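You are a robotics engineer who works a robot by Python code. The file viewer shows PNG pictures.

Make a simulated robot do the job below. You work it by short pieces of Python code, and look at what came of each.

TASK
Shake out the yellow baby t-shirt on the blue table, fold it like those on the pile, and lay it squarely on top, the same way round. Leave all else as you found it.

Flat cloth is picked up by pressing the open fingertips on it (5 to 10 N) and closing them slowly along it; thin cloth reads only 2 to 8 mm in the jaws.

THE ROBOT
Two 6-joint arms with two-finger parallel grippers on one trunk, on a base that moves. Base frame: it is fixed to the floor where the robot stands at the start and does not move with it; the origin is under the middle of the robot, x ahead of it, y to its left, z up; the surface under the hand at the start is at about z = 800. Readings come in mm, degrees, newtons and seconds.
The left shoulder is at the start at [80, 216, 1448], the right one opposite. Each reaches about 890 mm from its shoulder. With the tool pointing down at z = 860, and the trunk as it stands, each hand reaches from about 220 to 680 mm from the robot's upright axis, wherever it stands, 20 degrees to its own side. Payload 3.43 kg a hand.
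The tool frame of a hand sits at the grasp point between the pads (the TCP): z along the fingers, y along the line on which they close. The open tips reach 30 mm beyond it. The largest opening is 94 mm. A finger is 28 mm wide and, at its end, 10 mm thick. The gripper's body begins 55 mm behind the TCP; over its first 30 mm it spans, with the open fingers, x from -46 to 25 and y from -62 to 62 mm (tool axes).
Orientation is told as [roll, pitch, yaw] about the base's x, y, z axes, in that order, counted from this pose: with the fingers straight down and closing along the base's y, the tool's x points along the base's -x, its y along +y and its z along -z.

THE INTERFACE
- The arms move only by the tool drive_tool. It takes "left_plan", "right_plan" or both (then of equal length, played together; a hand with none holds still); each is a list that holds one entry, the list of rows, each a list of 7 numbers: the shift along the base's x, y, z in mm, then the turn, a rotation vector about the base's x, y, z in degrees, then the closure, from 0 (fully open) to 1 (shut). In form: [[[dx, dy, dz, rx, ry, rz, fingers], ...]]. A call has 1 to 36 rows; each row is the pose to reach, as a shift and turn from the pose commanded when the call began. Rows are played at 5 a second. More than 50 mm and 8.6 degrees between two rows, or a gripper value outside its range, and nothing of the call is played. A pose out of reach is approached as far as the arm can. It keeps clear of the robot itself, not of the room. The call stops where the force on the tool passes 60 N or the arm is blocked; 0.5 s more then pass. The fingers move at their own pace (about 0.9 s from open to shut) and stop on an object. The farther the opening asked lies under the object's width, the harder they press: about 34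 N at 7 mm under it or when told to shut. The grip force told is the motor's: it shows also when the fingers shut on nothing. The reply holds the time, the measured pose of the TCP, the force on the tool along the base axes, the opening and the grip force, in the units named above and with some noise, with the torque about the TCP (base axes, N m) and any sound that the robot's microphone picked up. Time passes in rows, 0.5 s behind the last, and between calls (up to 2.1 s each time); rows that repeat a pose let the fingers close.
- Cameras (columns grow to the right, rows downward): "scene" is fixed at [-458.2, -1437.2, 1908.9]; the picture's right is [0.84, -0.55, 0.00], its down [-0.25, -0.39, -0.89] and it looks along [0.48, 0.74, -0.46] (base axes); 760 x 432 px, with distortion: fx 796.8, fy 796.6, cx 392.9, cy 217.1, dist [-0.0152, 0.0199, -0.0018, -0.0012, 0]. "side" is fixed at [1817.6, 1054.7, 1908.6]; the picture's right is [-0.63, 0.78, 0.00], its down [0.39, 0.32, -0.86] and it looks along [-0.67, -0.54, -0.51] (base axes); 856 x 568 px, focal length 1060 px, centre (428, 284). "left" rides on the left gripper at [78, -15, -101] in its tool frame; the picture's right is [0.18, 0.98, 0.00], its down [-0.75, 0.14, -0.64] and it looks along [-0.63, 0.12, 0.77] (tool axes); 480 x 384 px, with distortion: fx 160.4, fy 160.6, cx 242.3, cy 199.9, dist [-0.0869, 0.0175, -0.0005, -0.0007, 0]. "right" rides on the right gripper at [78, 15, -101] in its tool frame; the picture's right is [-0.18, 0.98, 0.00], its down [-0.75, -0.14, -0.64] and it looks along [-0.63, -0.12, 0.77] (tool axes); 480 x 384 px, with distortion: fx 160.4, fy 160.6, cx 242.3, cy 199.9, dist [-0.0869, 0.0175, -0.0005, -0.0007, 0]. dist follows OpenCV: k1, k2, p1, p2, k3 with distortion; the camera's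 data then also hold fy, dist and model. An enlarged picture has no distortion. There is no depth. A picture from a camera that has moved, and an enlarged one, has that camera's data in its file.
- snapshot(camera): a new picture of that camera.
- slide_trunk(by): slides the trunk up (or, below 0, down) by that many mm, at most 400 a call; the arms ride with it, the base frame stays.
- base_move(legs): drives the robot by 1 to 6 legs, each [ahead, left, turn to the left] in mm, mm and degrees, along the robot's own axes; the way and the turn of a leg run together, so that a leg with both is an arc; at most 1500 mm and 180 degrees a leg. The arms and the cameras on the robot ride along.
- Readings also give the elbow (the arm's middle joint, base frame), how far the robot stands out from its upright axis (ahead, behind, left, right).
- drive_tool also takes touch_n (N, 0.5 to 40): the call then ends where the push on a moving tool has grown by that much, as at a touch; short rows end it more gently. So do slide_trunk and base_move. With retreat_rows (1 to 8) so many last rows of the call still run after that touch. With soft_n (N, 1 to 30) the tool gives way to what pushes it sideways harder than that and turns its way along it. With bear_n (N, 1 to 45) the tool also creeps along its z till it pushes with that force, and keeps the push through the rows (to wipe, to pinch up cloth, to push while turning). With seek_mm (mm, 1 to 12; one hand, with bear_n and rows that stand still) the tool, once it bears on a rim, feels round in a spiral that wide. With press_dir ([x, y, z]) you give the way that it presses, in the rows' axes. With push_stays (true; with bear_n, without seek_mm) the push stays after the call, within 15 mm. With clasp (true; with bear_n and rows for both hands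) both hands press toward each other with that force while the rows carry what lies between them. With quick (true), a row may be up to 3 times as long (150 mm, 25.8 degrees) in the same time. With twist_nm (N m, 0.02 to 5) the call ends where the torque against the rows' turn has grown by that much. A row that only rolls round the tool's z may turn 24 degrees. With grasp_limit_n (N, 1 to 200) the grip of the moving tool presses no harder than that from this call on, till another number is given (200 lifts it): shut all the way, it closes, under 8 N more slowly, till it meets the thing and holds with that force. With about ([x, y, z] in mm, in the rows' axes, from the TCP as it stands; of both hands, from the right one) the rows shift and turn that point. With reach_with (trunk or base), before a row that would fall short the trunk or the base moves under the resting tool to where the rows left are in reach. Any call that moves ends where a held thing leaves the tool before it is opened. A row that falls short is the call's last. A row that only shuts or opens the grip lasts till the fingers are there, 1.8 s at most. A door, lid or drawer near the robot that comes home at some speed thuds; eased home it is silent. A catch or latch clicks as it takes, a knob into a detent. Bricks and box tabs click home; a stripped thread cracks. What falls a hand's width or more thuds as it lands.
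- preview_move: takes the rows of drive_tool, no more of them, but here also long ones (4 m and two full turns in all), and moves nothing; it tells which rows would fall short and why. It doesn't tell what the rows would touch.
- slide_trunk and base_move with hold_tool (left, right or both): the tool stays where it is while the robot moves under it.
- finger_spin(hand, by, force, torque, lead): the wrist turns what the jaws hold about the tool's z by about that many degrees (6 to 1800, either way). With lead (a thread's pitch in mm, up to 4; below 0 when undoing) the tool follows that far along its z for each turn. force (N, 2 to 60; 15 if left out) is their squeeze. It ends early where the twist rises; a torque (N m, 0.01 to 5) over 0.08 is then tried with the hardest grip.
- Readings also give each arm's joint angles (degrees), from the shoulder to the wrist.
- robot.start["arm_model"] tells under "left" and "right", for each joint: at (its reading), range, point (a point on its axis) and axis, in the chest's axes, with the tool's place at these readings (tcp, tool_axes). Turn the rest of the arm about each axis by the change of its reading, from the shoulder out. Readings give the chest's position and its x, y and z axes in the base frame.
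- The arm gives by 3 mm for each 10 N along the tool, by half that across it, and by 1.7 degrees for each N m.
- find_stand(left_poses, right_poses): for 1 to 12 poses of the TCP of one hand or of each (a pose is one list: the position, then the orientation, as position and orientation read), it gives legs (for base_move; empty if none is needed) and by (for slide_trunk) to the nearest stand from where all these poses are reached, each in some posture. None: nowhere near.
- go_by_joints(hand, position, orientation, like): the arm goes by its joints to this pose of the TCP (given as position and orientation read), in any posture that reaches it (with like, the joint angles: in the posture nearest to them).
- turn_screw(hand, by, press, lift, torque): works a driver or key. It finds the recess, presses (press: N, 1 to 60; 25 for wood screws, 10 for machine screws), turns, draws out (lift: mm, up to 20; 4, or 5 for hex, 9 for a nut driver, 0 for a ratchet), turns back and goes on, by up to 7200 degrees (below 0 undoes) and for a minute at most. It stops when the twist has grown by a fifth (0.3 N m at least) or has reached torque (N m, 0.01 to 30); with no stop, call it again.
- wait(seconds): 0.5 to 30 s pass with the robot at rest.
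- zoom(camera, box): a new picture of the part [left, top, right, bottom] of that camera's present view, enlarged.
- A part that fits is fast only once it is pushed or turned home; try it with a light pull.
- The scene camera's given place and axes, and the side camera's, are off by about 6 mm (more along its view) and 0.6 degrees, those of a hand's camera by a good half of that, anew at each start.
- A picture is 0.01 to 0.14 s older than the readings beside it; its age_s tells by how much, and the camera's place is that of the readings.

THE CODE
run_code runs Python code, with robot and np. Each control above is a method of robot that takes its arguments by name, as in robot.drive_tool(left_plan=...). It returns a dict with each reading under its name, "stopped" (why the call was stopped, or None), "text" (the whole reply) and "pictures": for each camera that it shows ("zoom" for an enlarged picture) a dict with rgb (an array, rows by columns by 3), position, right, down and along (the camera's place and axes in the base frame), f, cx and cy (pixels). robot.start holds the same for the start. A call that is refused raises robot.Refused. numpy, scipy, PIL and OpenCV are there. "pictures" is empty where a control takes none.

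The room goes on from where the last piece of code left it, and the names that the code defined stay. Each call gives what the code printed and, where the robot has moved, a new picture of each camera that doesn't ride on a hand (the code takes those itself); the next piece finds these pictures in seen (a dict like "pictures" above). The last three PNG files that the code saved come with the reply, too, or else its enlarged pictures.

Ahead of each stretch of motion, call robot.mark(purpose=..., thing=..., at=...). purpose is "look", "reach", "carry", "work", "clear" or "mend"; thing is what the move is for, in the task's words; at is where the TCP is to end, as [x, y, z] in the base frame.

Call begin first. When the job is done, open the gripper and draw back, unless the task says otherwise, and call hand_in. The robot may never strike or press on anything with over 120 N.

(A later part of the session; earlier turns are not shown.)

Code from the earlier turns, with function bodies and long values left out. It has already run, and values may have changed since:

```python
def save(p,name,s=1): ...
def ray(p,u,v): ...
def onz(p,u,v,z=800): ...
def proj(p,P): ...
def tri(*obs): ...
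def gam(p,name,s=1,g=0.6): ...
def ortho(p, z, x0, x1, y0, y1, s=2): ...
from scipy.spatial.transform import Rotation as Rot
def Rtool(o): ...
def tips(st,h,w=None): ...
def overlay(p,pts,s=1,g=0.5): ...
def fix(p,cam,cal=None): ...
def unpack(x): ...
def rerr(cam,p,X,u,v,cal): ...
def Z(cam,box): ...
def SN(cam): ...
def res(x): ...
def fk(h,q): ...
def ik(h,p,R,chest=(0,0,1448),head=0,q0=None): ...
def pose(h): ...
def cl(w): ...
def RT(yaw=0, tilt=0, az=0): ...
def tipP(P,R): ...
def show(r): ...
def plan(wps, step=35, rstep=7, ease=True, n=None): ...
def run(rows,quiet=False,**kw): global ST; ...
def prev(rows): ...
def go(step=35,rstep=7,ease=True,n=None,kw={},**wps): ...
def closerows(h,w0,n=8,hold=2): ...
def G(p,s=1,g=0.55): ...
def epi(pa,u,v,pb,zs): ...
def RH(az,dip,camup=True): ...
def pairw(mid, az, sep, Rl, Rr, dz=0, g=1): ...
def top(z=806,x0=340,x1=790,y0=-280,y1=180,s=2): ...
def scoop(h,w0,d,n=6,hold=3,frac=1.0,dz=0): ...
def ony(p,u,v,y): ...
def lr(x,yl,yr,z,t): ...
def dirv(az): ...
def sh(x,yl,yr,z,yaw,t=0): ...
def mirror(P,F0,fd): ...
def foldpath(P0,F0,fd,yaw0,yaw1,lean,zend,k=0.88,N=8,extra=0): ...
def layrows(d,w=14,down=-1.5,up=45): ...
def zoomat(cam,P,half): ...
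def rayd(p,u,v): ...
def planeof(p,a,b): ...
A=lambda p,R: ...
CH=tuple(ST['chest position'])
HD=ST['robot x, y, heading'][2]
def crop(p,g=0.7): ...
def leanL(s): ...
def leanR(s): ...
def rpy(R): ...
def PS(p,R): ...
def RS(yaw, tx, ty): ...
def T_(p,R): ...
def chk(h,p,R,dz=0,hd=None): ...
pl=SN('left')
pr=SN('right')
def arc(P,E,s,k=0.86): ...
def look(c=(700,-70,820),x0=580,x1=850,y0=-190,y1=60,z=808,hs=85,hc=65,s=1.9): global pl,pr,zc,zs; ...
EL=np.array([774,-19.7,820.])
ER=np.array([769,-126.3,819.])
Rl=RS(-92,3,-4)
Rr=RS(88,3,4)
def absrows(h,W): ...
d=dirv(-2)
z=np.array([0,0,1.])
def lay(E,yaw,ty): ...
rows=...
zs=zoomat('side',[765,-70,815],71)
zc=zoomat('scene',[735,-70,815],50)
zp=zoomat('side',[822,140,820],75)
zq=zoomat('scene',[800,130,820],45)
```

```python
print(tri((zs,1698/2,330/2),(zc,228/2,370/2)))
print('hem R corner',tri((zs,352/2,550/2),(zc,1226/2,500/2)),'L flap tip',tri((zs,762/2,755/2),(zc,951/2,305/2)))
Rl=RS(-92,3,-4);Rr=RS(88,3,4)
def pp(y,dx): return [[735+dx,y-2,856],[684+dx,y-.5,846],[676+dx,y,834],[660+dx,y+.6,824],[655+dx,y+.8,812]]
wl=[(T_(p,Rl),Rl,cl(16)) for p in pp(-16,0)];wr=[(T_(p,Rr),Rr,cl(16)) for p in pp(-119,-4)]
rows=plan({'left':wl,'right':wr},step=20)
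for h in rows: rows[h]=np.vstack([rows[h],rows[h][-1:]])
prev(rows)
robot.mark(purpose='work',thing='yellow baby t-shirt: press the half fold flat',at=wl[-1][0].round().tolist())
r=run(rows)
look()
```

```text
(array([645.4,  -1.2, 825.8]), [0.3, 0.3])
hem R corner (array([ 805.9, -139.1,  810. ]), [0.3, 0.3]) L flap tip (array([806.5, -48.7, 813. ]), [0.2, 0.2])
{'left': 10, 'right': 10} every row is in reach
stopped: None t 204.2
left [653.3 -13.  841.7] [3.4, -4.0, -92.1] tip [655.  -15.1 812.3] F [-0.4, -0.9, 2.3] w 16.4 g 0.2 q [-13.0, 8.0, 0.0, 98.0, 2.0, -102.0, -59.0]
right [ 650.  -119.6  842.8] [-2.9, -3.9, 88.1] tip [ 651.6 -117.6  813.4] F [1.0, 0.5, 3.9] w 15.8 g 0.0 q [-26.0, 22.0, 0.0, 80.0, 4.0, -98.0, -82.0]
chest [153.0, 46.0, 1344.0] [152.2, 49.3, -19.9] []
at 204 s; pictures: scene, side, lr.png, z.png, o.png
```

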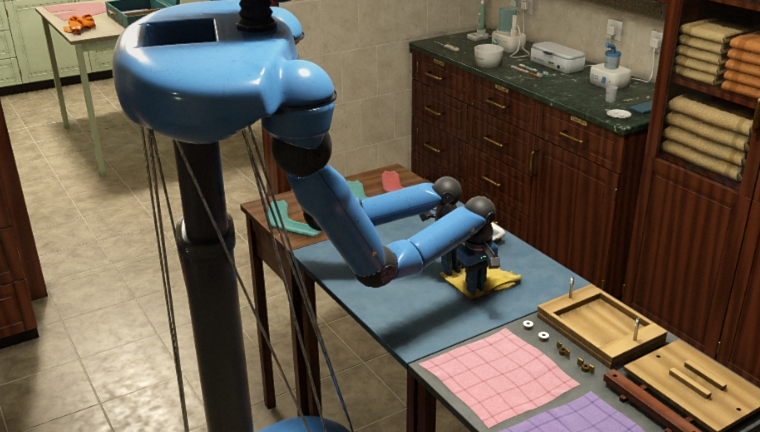

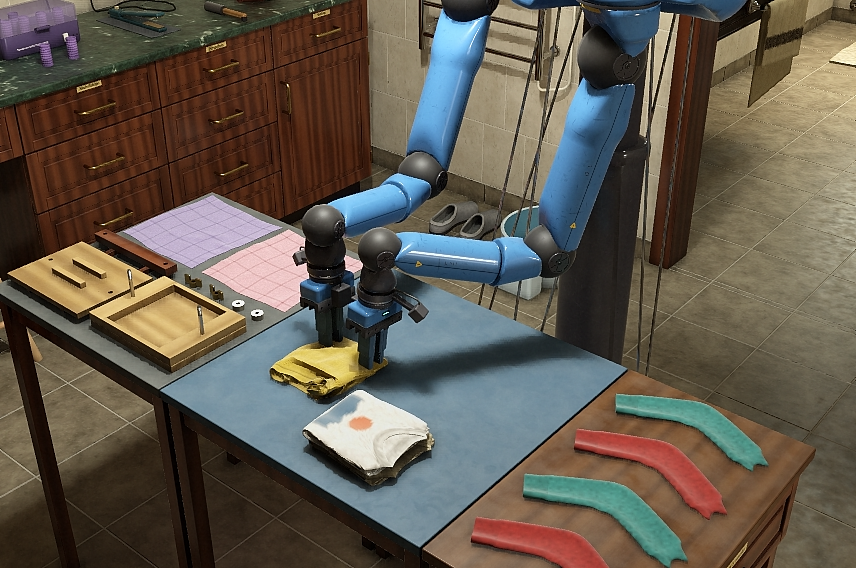

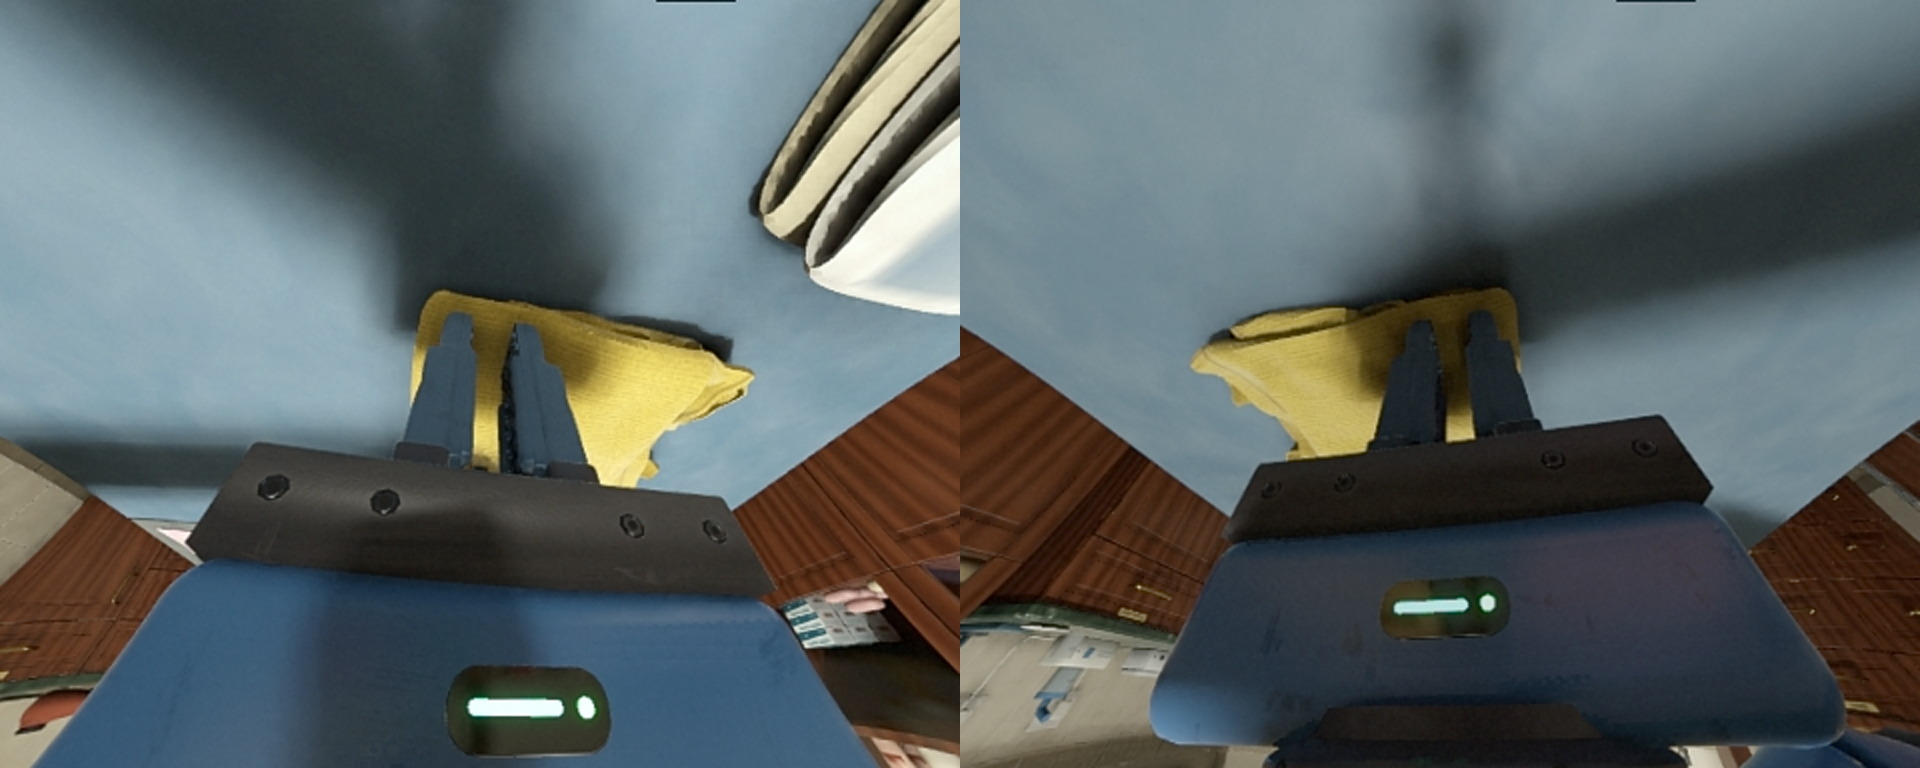

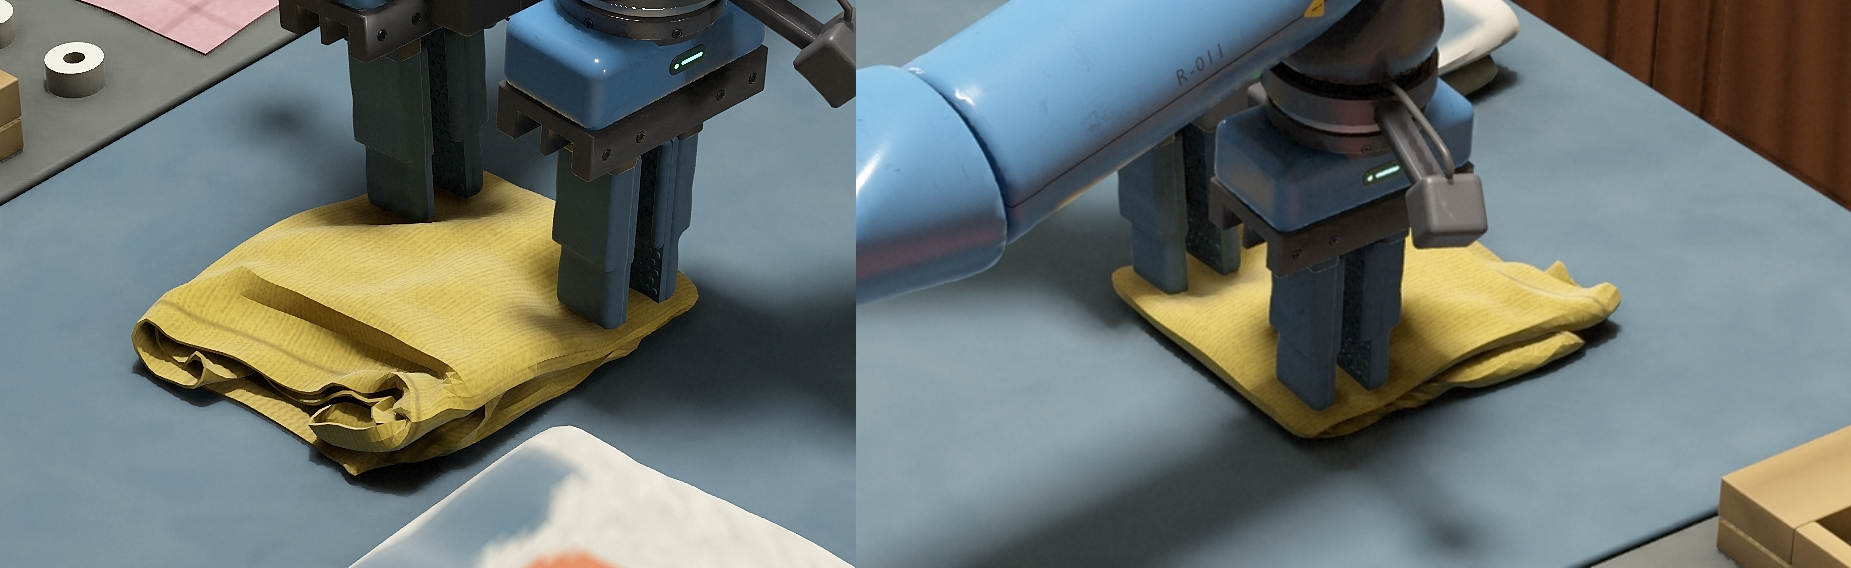

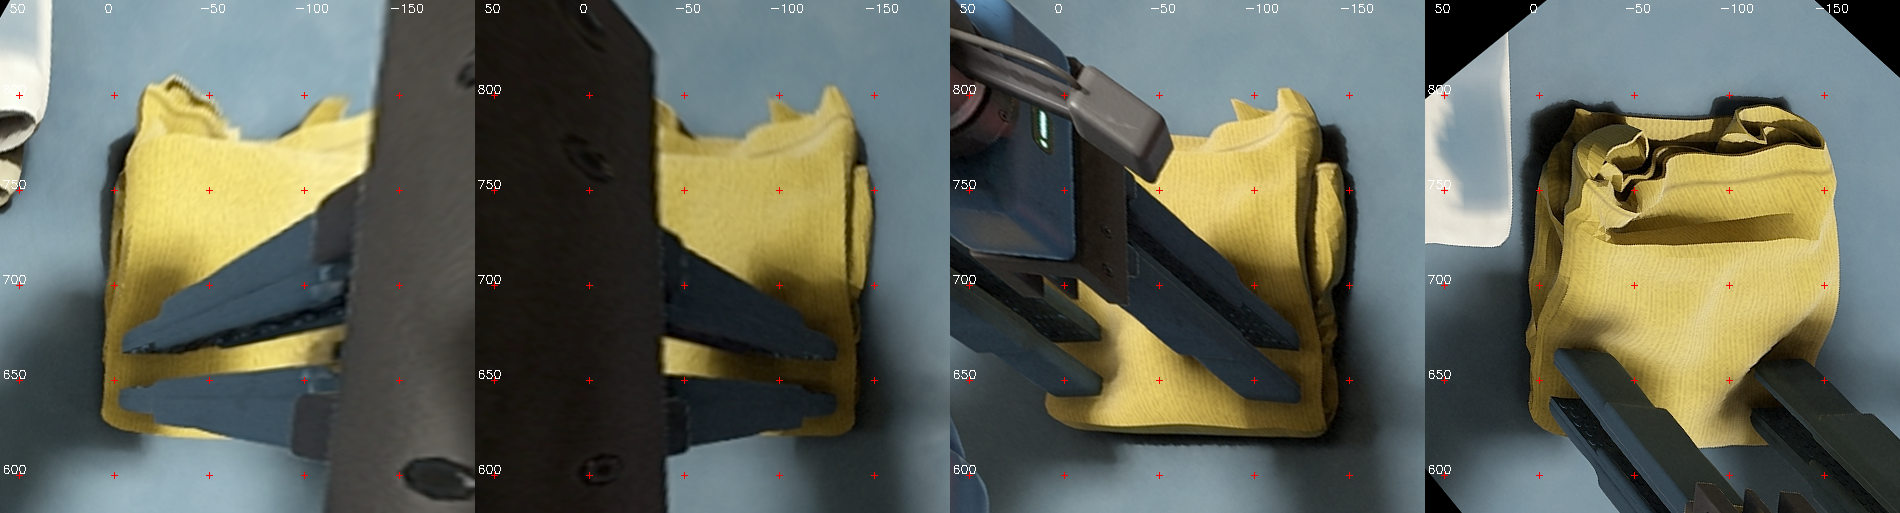

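```python
def pairR(az,lL,lR,sL=4,sR=4):
    u=dirv(az);f=dirv(az-90);out=[]
    for yaw,l,s in ((az-180,lL,-sL),(az,lR,sR)):
        # first splay about the closing axis, then lean about the line between the hands
        R=RT(yaw,0,0)
        R=Rot.from_rotvec(f*s,degrees=True).as_matrix()@R
        R=Rot.from_rotvec(-u*l,degrees=True).as_matrix()@R
        out.append(R)
    return out
Rl,Rr=pairR(88,3,3);print(Rl[:,2].round(2),Rr[:,2].round(2),pose('left')[1][:,2].round(2),pose('right')[1][:,2].round(2))
def segd(a,b,c,d):
    s=np.linspace(0,1,30)[:,None];A=a+(b-a)*s;B=c+(d-c)*s
    return np.linalg.norm(A[:,None]-B[None],axis=2).min()
def both(pL,Rl,pR,Rr,dz=0,hd=None):
    ch=(CH[0],CH[1],CH[2]+dz);hd=HD if hd is None else hd
    qL,eL_,elL=ik('left',T_(pL,Rl),Rl,chest=ch,head=hd);qR,eR_,elR=ik('right',T_(pR,Rr),Rr,chest=ch,head=hd)
    wL=np.array(pL)-235*Rl[:,2];wR=np.array(pR)-235*Rr[:,2]
    print(np.round(pL),np.round(pR),'L',qL[[3,4,5,6]],eL_,'R',qR[[3,4,5,6]],eR_,'clear',round(min(segd(elL,wL,elR,wR),segd(elL,wL,wR,wR+120*Rr[:,2]),segd(elR,wR,wL,wL+120*Rl[:,2]))))
for az,lL,lR,zz in ((88,3,3,850),(58,0,-2,872),(28,-5,-10,875),(-2,-12,-18,875)):
    Rl,Rr=pairR(az,lL,lR,4,5);pR=np.array([642,-128,zz]);both(pR+102*dirv(az),Rl,pR,Rr)
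for dz in (-30,-40):
    Rl,Rr=pairR(-2,-15,-18,4,5);pR=np.array([642,-130,807]);both(pR+102*dirv(-2),Rl,pR,Rr,dz)
```

```text
[ 0.05 -0.07 -1.  ] [ 0.05  0.07 -1.  ] [ 0.06 -0.07 -1.  ] [ 0.05  0.07 -1.  ]
[646. -26. 850.] [ 642 -128  850] L [ 103.    2. -108.  -57.] 0.0 R [  88.    5. -105.  -82.] 0.0 clear 138
[696. -41. 872.] [ 642 -128  872] L [  91.    4. -112.  -89.] 0.0 R [  88.    6. -110.  -52.] 0.0 clear 139
[732. -80. 875.] [ 642 -128  875] L [  70.    1. -110. -117.] 0.0 R [  87.   12. -110.  -22.] 0.0 clear 130
[ 744. -132.  875.] [ 642 -128  875] L [  46.   -7. -104. -141.] 0.0 R [  92.   19. -105.    7.] 0.0 clear 105
[ 744. -134.  807.] [ 642 -130  807] L [  26.   -9.  -92. -138.] 0.0 R [ 87.  18. -99.   5.] 0.0 clear 104
[ 744. -134.  807.] [ 642 -130  807] L [  31.   -9.  -95. -139.] 0.0 R [  88.   18. -101.    5.] 0.0 clear 103
at 204 s; pictures: none, as the robot has not moved
```

```python
wl=[];wr=[]
for az,lL,lR,pR,w in ((86,3,3,[650,-118,846],16),(58,0,-2,[646,-124,874],24),(28,-6,-10,[643,-130,884],34),(-2,-15,-18,[641,-136,886],42)):
    Rl,Rr=pairR(az,lL,lR,4,5);pR=np.array(pR,float)
    wl.append((T_(pR+102*dirv(az),Rl),Rl,cl(w)));wr.append((T_(pR,Rr),Rr,cl(w)))
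rows=plan({'left':wl,'right':wr},step=35,rstep=7.5)
pv=prev(rows)
robot.mark(purpose='reach',thing='folded yellow baby t-shirt: its right side edge',at=(wl[-1][0]-[0,0,35]).round().tolist())
r=run(rows)
if not r['stopped']:
    ST=robot.slide_trunk(by=-35);show(ST);CH=tuple(ST['chest position'])
look()
```

```text
{'left': 15, 'right': 15} every row is in reach
stopped: None t 207.7
left [ 745.  -148.2  914.3] [-15.4, -3.8, 179.3] tip [ 743.2 -140.3  885.9] F [0.0, -0.1, -0.9] w 41.4 g 0.0 q [-23.0, 51.0, 0.0, 40.0, -9.0, -104.0, -140.0]
right [ 637.5 -146.   913. ] [18.3, -4.9, -3.5] tip [ 640.5 -136.9  885.1] F [1.4, 0.1, -1.2] w 40.9 g 0.1 q [-17.0, 20.0, 0.0, 94.0, 19.0, -107.0, 6.0]
chest [152.5, 45.5, 1343.9] [152.2, 49.3, -19.9] []
stopped: None t 208.8
left [ 744.8 -147.1  879.8] [-15.3, -3.7, 179.4] tip [ 743.  -139.3  851.4] F [-0.5, -1.6, 1.0] w 41.4 g 0.0 q [-23.0, 51.0, 0.0, 40.0, -9.0, -104.0, -140.0]
right [ 637.5 -145.5  878.5] [18.2, -4.9, -3.3] tip [ 640.4 -136.4  850.6] F [1.8, 1.1, 1.2] w 40.9 g 0.1 q [-17.0, 20.0, 0.0, 94.0, 19.0, -107.0, 6.0]
chest [152.4, 46.1, 1309.1] [152.2, 49.3, -19.9] []
at 209 s; pictures: scene, side, lr.png, z.png, o.png
```

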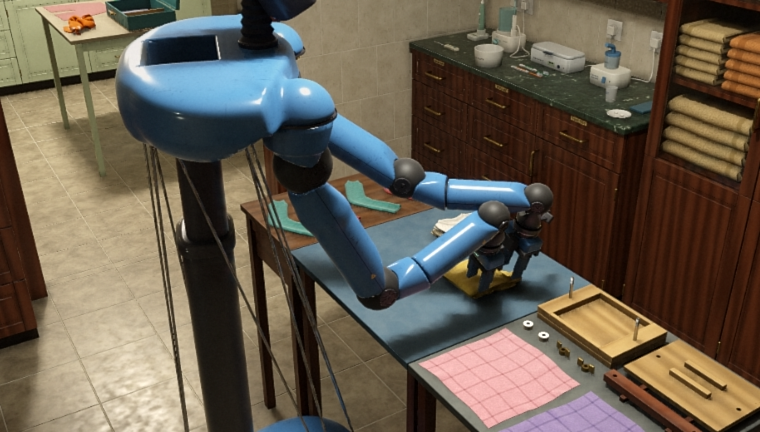

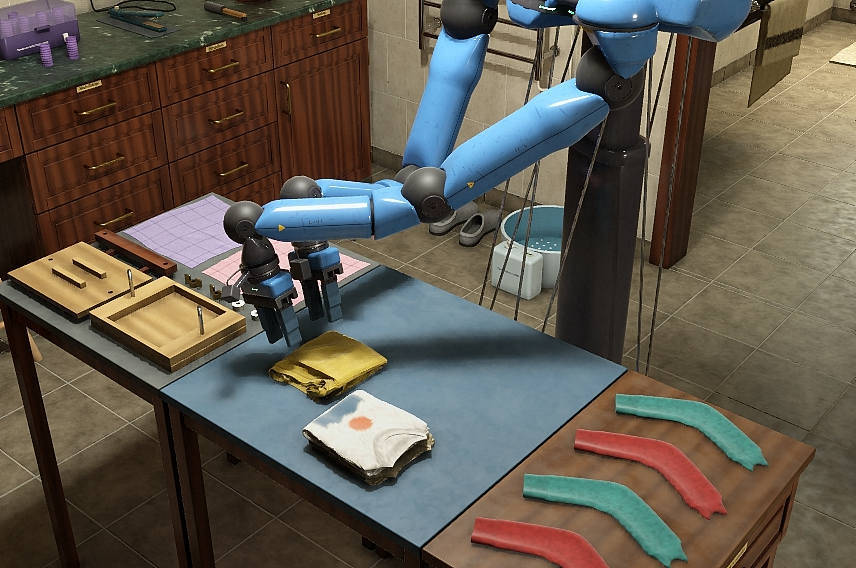

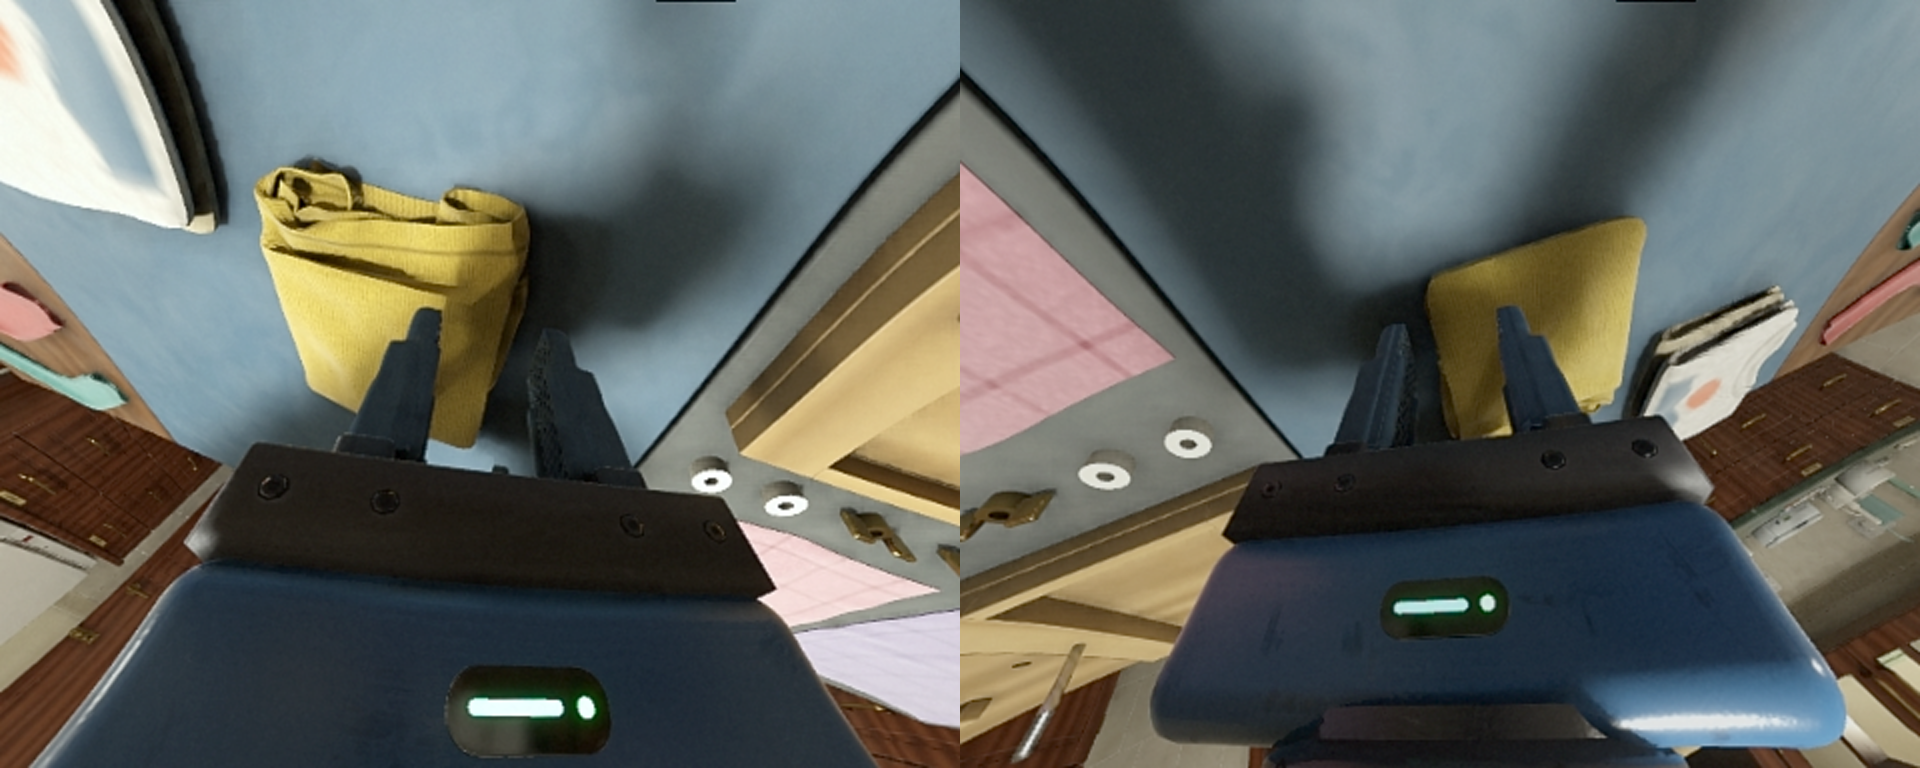

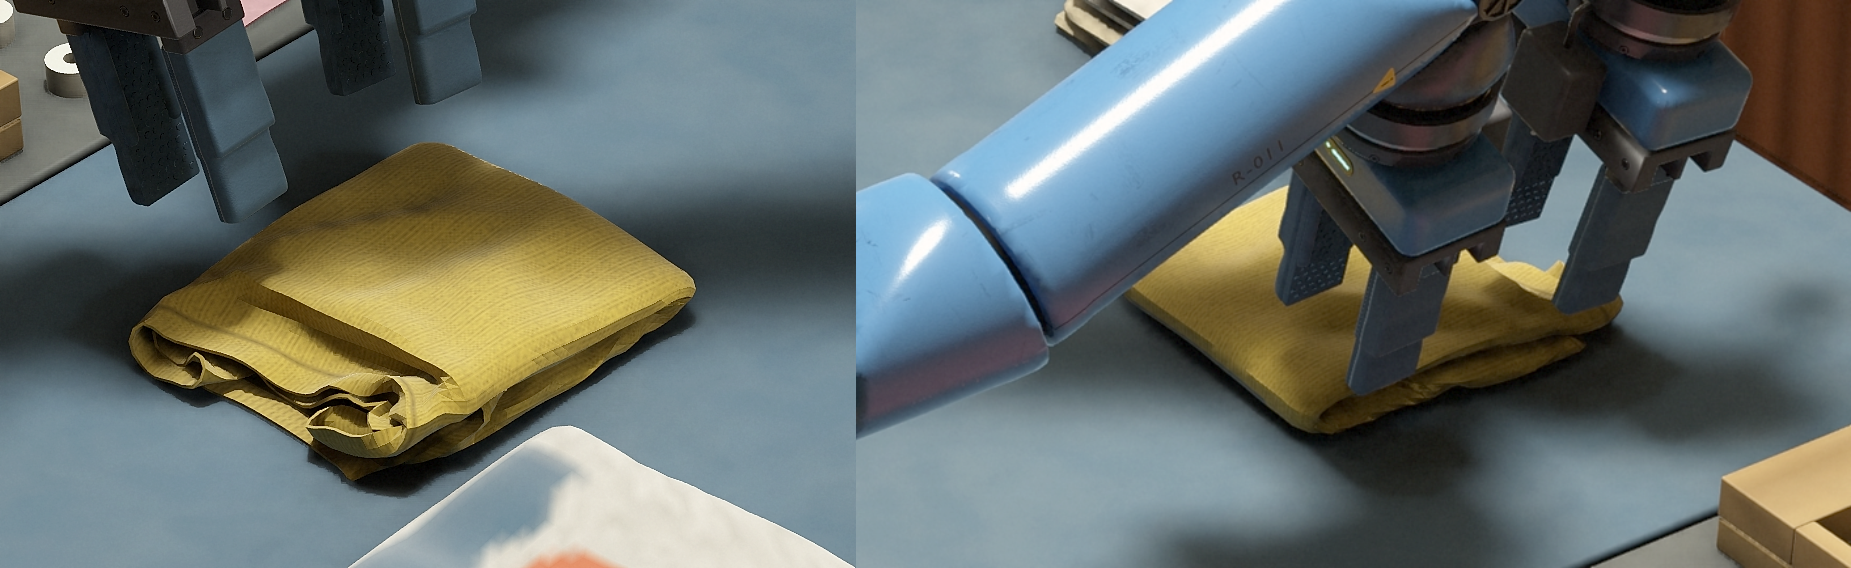

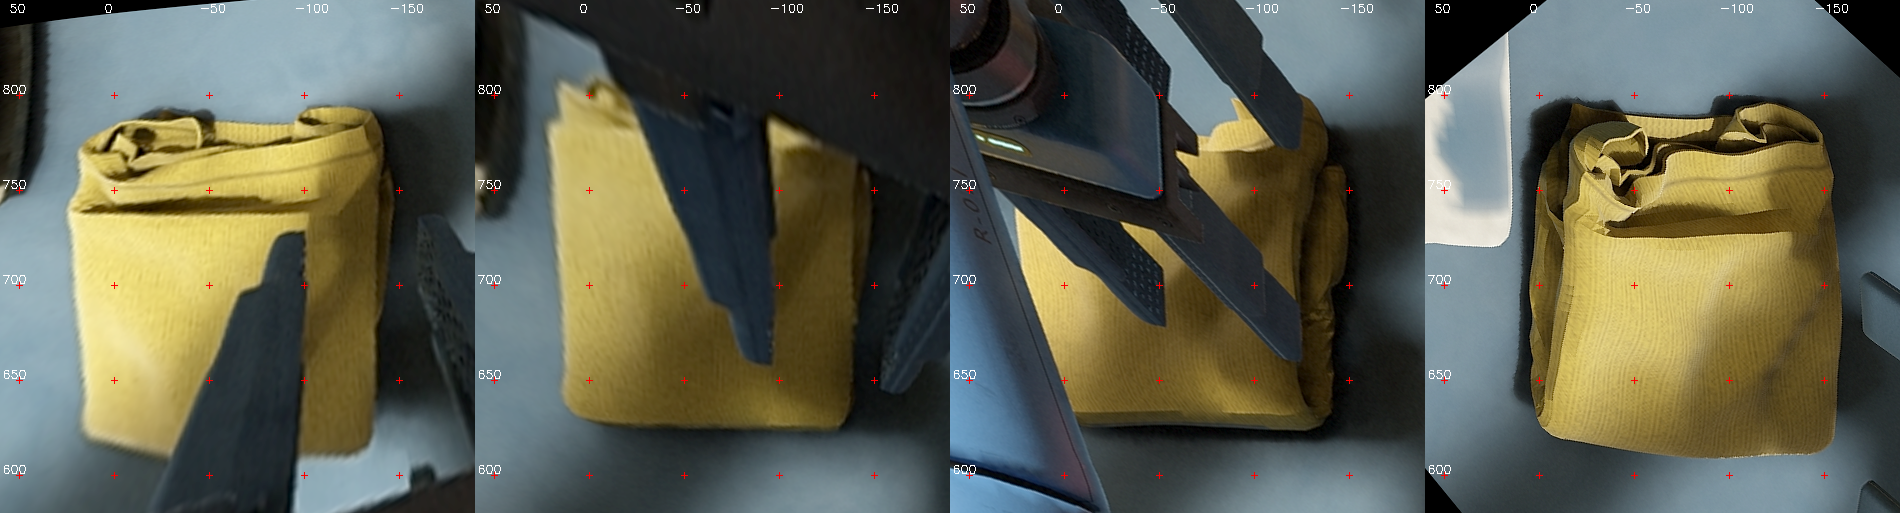

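```python
Rl,Rr=pairR(-3,-16,-19,3,6)
gL=np.array([741,-138,808.2]);gR=np.array([640,-130,809.3])
both(gL,Rl,gR,Rr)
rows=plan({'left':[(T_(gL+[0,-1,22],Rl),Rl,cl(36.5)),(T_(gL,Rl),Rl,cl(36.5))],'right':[(T_(gR+[0,-1,22],Rr),Rr,cl(36.5)),(T_(gR,Rr),Rr,cl(36.5))]},step=13)
prev(rows)
robot.mark(purpose='reach',thing='folded yellow baby t-shirt: its right side edge',at=T_(gL,Rl).round().tolist())
r=run(rows)
pl=SN('left');pr=SN('right')
save({'rgb':np.hstack([crop(pl,.6),crop(pr,.55)])},'lr.png')
zs=zoomat('side',(700,-100,815),75);gam(zs,'zs.png',1,.6)
zc=zoomat('scene',(700,-130,815),55);gam(zc,'zc.png',1,.55)
```

```text
[ 741. -138.  808.] [ 640. -130.  809.] L [  29.  -10.  -94. -139.] 0.0 R [  89.   19. -100.    6.] 0.0 clear 101
{'left': 5, 'right': 5} every row is in reach
stopped: None t 210.1
left [ 741.6 -146.1  837.1] [-16.2, -2.8, 177.7] tip [ 740.5 -137.8  808.8] F [-0.9, -0.6, 4.5] w 36.4 g 0.1 q [-24.0, 52.0, 0.0, 29.0, -10.0, -94.0, -139.0]
right [ 636.2 -139.6  839. ] [19.2, -5.8, -5.2] tip [ 639.9 -130.2  811.3] F [0.3, -1.9, 10.2] w 37.6 g 0.1 q [-17.0, 17.0, 0.0, 90.0, 19.0, -100.0, 6.0]
chest [151.4, 46.4, 1309.3] [152.1, 49.3, -19.9] []
at 210 s; pictures: scene, side, lr.png, zs.png, zc.png
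```

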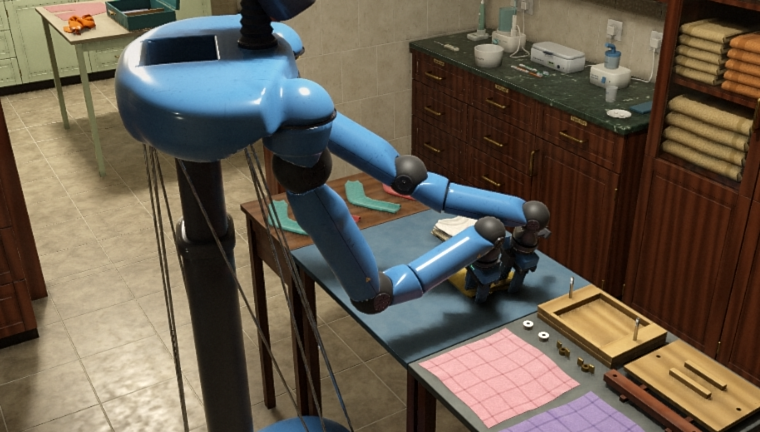

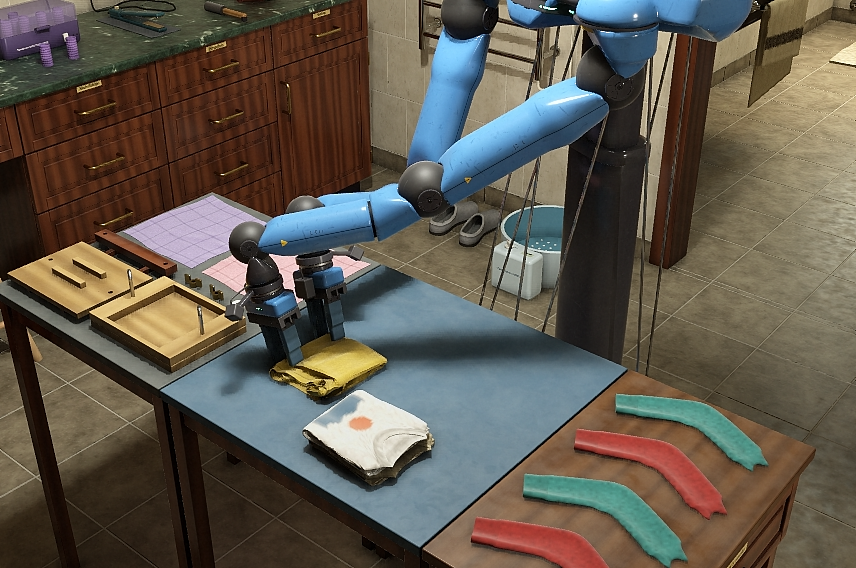

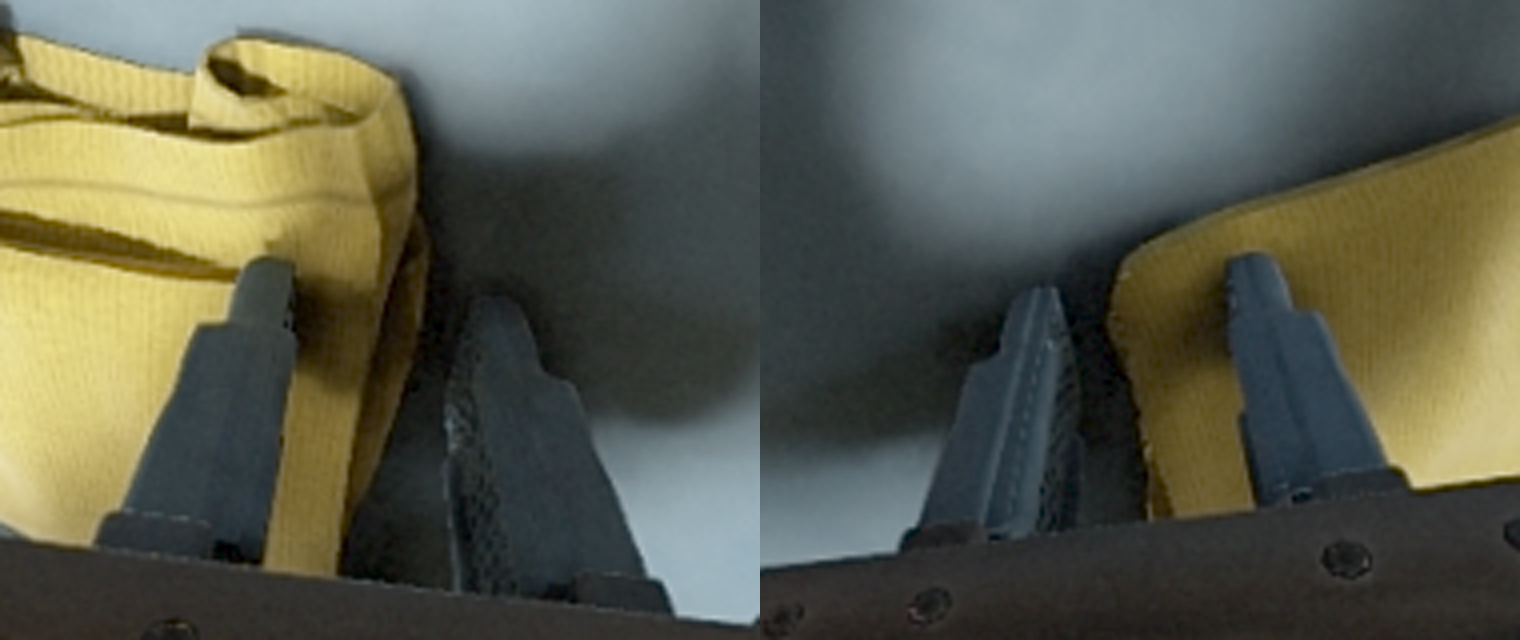

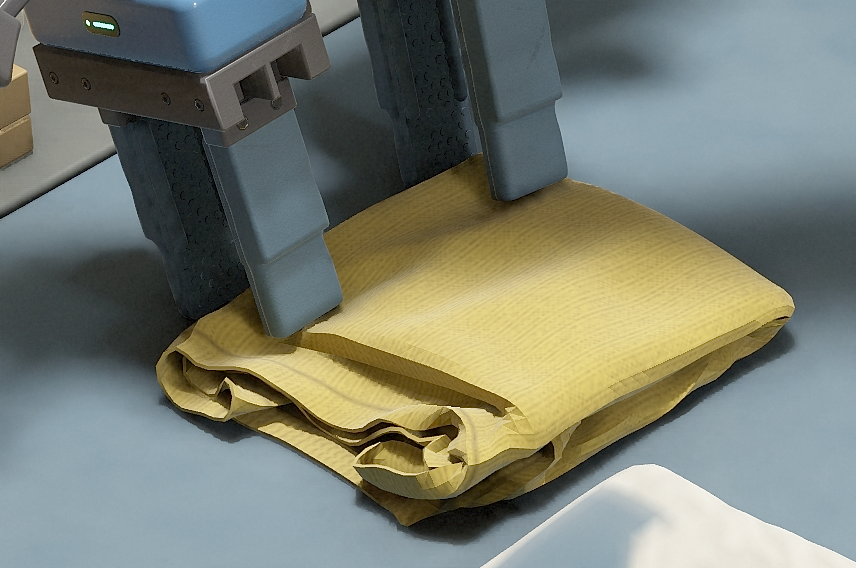

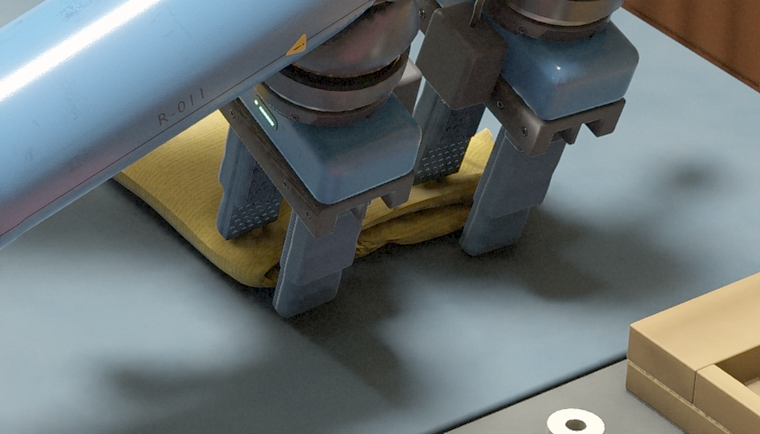

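```python
d=dirv(87)
def sc(dz):
    return np.array([[*(d*13*min(1,k/7/0.9)+[0,0,dz*min(1,k/5)]),0,0,0,cl(36.5*(1-k/7))] for k in list(range(1,8))+[7,7]])
r=run({'left':sc(-0.8),'right':sc(-0.8)})
pl=SN('left');pr=SN('right')
save({'rgb':np.hstack([crop(pl,.6),crop(pr,.55)])},'lr.png')
zs=zoomat('side',(700,-100,815),75);gam(zs,'zs.png',1,.6)
zc=zoomat('scene',(700,-130,815),55);gam(zc,'zc.png',1,.55)
```

```text
stopped: None t 217.2
left [ 742.7 -134.2  836.5] [-16.2, -3.0, 177.7] tip [ 741.5 -125.9  808.2] F [-0.8, -1.3, 2.5] w 6.7 g 12.7 q [-23.0, 49.0, 0.0, 35.0, -10.0, -97.0, -140.0]
right [ 637.2 -126.4  837.3] [19.3, -5.6, -5.2] tip [ 640.8 -116.9  809.6] F [0.1, -1.8, 6.8] w 6.3 g 6.7 q [-19.0, 17.0, 0.0, 89.0, 19.0, -99.0, 8.0]
chest [151.9, 45.9, 1309.1] [152.2, 49.3, -19.9] []
at 217 s; pictures: scene, side, lr.png, zs.png, zc.png
```

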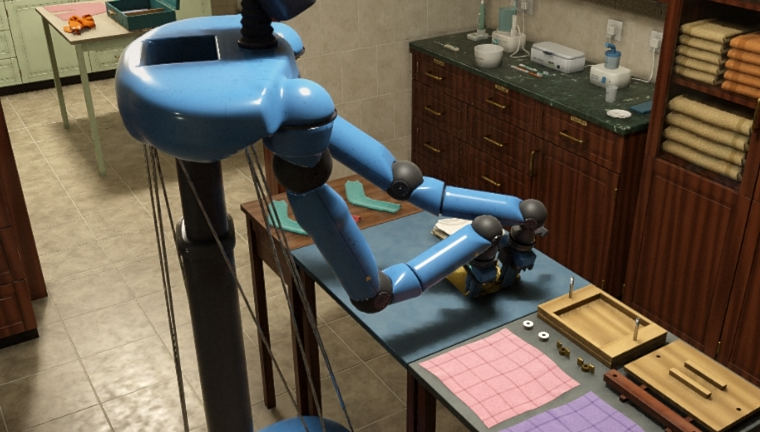

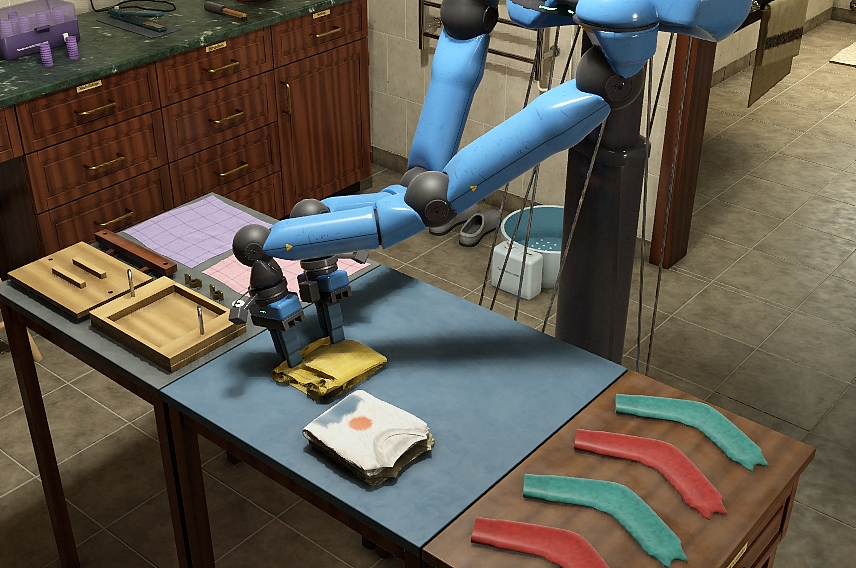

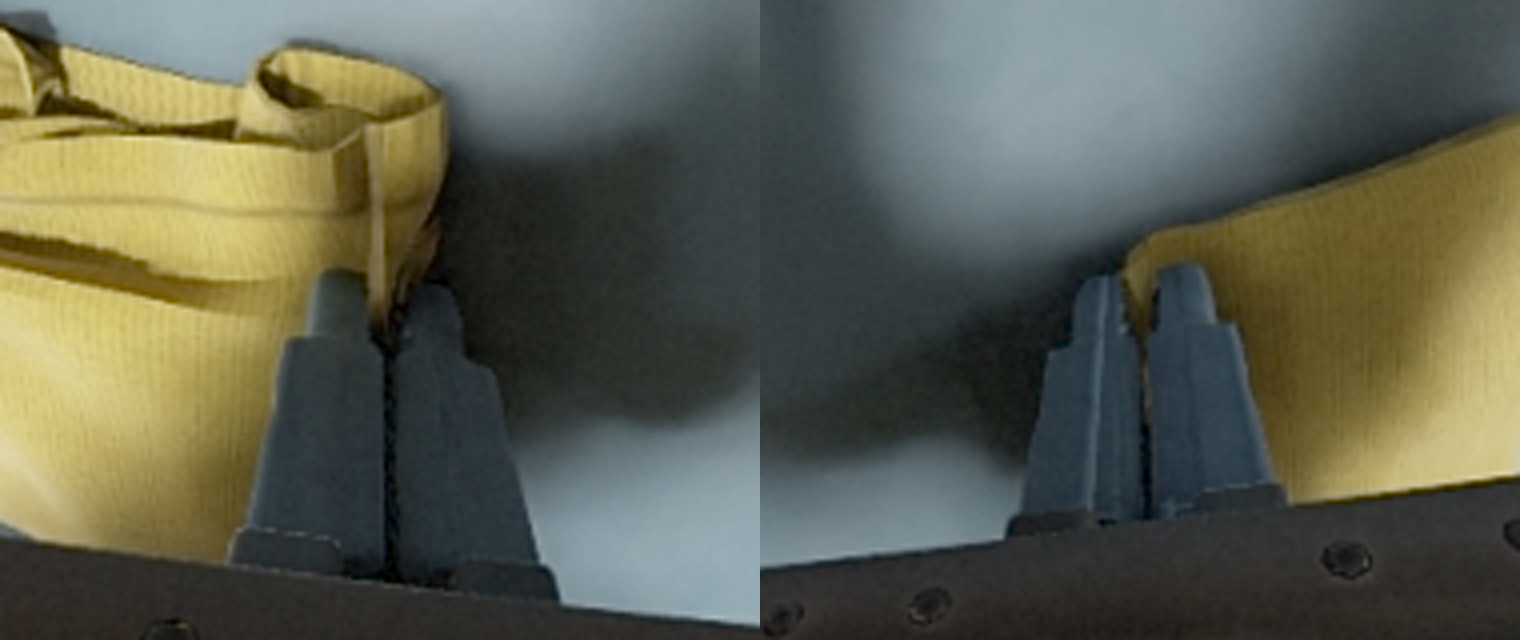

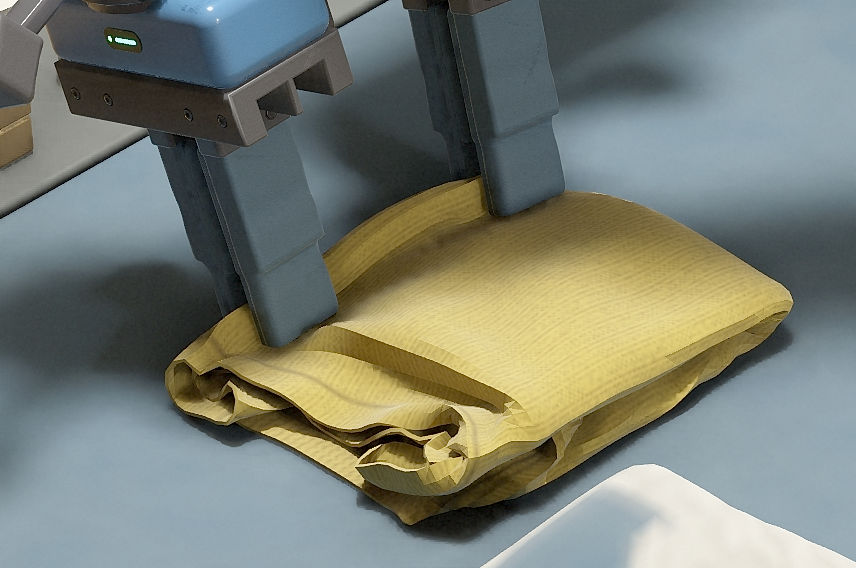

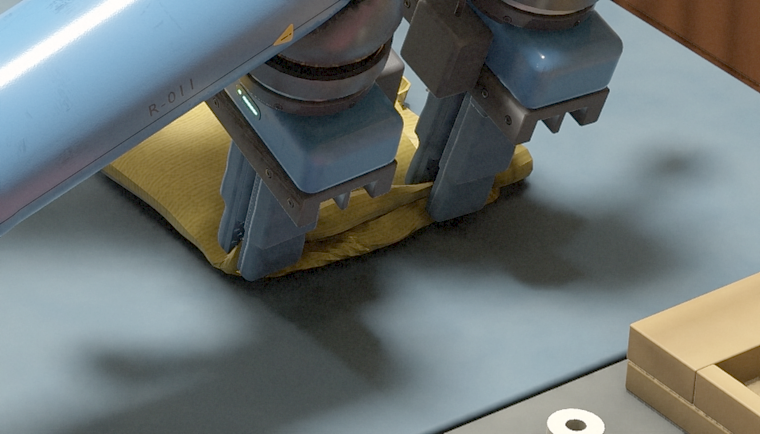

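```python
tL=pose('left')[0]+29.5*pose('left')[1][:,2];tR=pose('right')[0]+29.5*pose('right')[1][:,2]
SEP=np.linalg.norm((tL-tR)[:2]);AZ0=np.degrees(np.arctan2(*(tL-tR)[1::-1]));print(tL,tR,SEP,AZ0,(tL+tR)/2)
def pairP(m,az,lL,lR,sL=3,sR=6,sep=None):
    sep=SEP if sep is None else sep
    Rl,Rr=pairR(az+2,lL,lR,sL,sR);m=np.array(m,float);u=dirv(az)
    return m+u*sep/2,Rl,m-u*sep/2,Rr
path=[([691,-118,848],-5,-12,-15),([693,-103,890],0,-5,-7),([700,-85,935],12,5,4),([722,-62,975],30,18,18),([770,-15,995],52,30,30),([835,55,995],73,38,38),([890,105,985],86,42,42),([897,113,968],88,42,42),([860,113,945],88,46,46),([810,113,900],88,52,52),([770,113,850],88,55,55)]
for m,az,a1,a2 in path: both(*pairP(m,az,a1,a2))
```

```text
[ 741.54888088 -125.91689299  808.21015972] [ 640.78941733 -116.93619432  809.59075127] 101.15889700460377 -5.093318254822921 [ 691.16914911 -121.42654365  808.9004555 ]
[ 741. -122.  848.] [ 641. -114.  848.] L [  53.   -8. -107. -143.] 0.0 R [  95.   15. -106.   10.] 0.0 clear 89
[ 744. -103.  890.] [ 642. -103.  890.] L [  70.   -2. -115. -142.] 0.0 R [  98.    7. -114.    8.] 0.0 clear 86
[749. -74. 935.] [651. -96. 935.] L [  87.    7. -115. -132.] 16.7 R [ 101.   -5. -115.   -5.] 18.5 clear 97
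[766. -37. 975.] [678. -87. 975.] L [ 102.   14. -115. -117.] 7.8 R [ 100.  -18. -115.  -26.] 10.9 clear 116
[801.  25. 995.] [739. -55. 995.] L [ 112.   13. -108. -103.] 0.0 R [  94.  -22. -104.  -45.] 0.0 clear 130
[850. 103. 995.] [820.   7. 995.] L [113.   6. -97. -94.] 0.0 R [ 78. -16. -84. -59.] 0.0 clear 136
[894. 155. 985.] [886.  55. 985.] L [107.   0. -87. -87.] 0.0 R [ 56. -10. -65. -69.] 0.0 clear 137
[899. 164. 968.] [895.  62. 968.] L [105.  -1. -84. -85.] 0.0 R [ 50.  -9. -60. -70.] 0.0 clear 137
[862. 164. 945.] [858.  62. 945.] L [112.  -2. -78. -85.] 0.0 R [ 65. -12. -60. -69.] 0.0 clear 137
[812. 164. 900.] [808.  62. 900.] L [116.  -4. -63. -83.] 0.0 R [ 75. -17. -54. -64.] 0.0 clear 137
[772. 164. 850.] [768.  62. 850.] L [115.  -6. -49. -81.] 0.0 R [ 77. -23. -46. -57.] 0.0 clear 137
at 217 s; pictures: none, as the robot has not moved
```

```python
def pairplan(path,step=30,rstep=6,**k):
    wl=[];wr=[]
    for w in path:
        pL,Rl,pR,Rr=pairP(*w);wl.append((T_(pL,Rl),Rl,1));wr.append((T_(pR,Rr),Rr,1))
    return plan({'left':wl,'right':wr},step=step,rstep=rstep,**k)
path=[([691,-120,828],-4,-15,-18),([692,-114,855],0,-11,-14)]
for w in path: both(*pairP(*w))
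rows=pairplan(path,step=16,rstep=4);prev(rows)
robot.mark(purpose='carry',thing='folded yellow baby t-shirt onto the pile',at=[750,166,868])
r=run(rows)
pl=SN('left');pr=SN('right')
save({'rgb':np.hstack([crop(pl,.6),crop(pr,.55)])},'lr.png')
zs=zoomat('side',(700,-90,835),75);gam(zs,'zs.png',1,.6)
zc=zoomat('scene',(700,-120,835),55);gam(zc,'zc.png',1,.5)
```

```text
[ 741. -124.  828.] [ 641. -116.  828.] L [  44.  -10. -103. -141.] 0.0 R [  92.   18. -102.    8.] 0.0 clear 95
[ 743. -114.  855.] [ 641. -114.  855.] L [  57.   -6. -109. -139.] 0.0 R [  94.   15. -108.    6.] 0.0 clear 95
{'left': 5, 'right': 5} every row is in reach
stopped: None t 218.7
left [ 744.4 -118.9  882.1] [-10.9, -3.0, -177.4] tip [ 742.6 -113.4  853.2] F [-0.2, -1.0, -1.5] w 6.5 g 12.6 q [-20.0, 43.0, 0.0, 57.0, -6.0, -109.0, -140.0]
right [ 638.5 -121.1  881.6] [13.9, -5.9, 0.6] tip [ 641.4 -114.   853.1] F [1.9, 1.1, 0.0] w 3.8 g 34.1 q [-22.0, 20.0, 0.0, 94.0, 14.0, -108.0, 6.0]
chest [153.0, 45.9, 1309.1] [152.2, 49.3, -19.9] []
at 219 s; pictures: scene, side, lr.png, zs.png, zc.png
```

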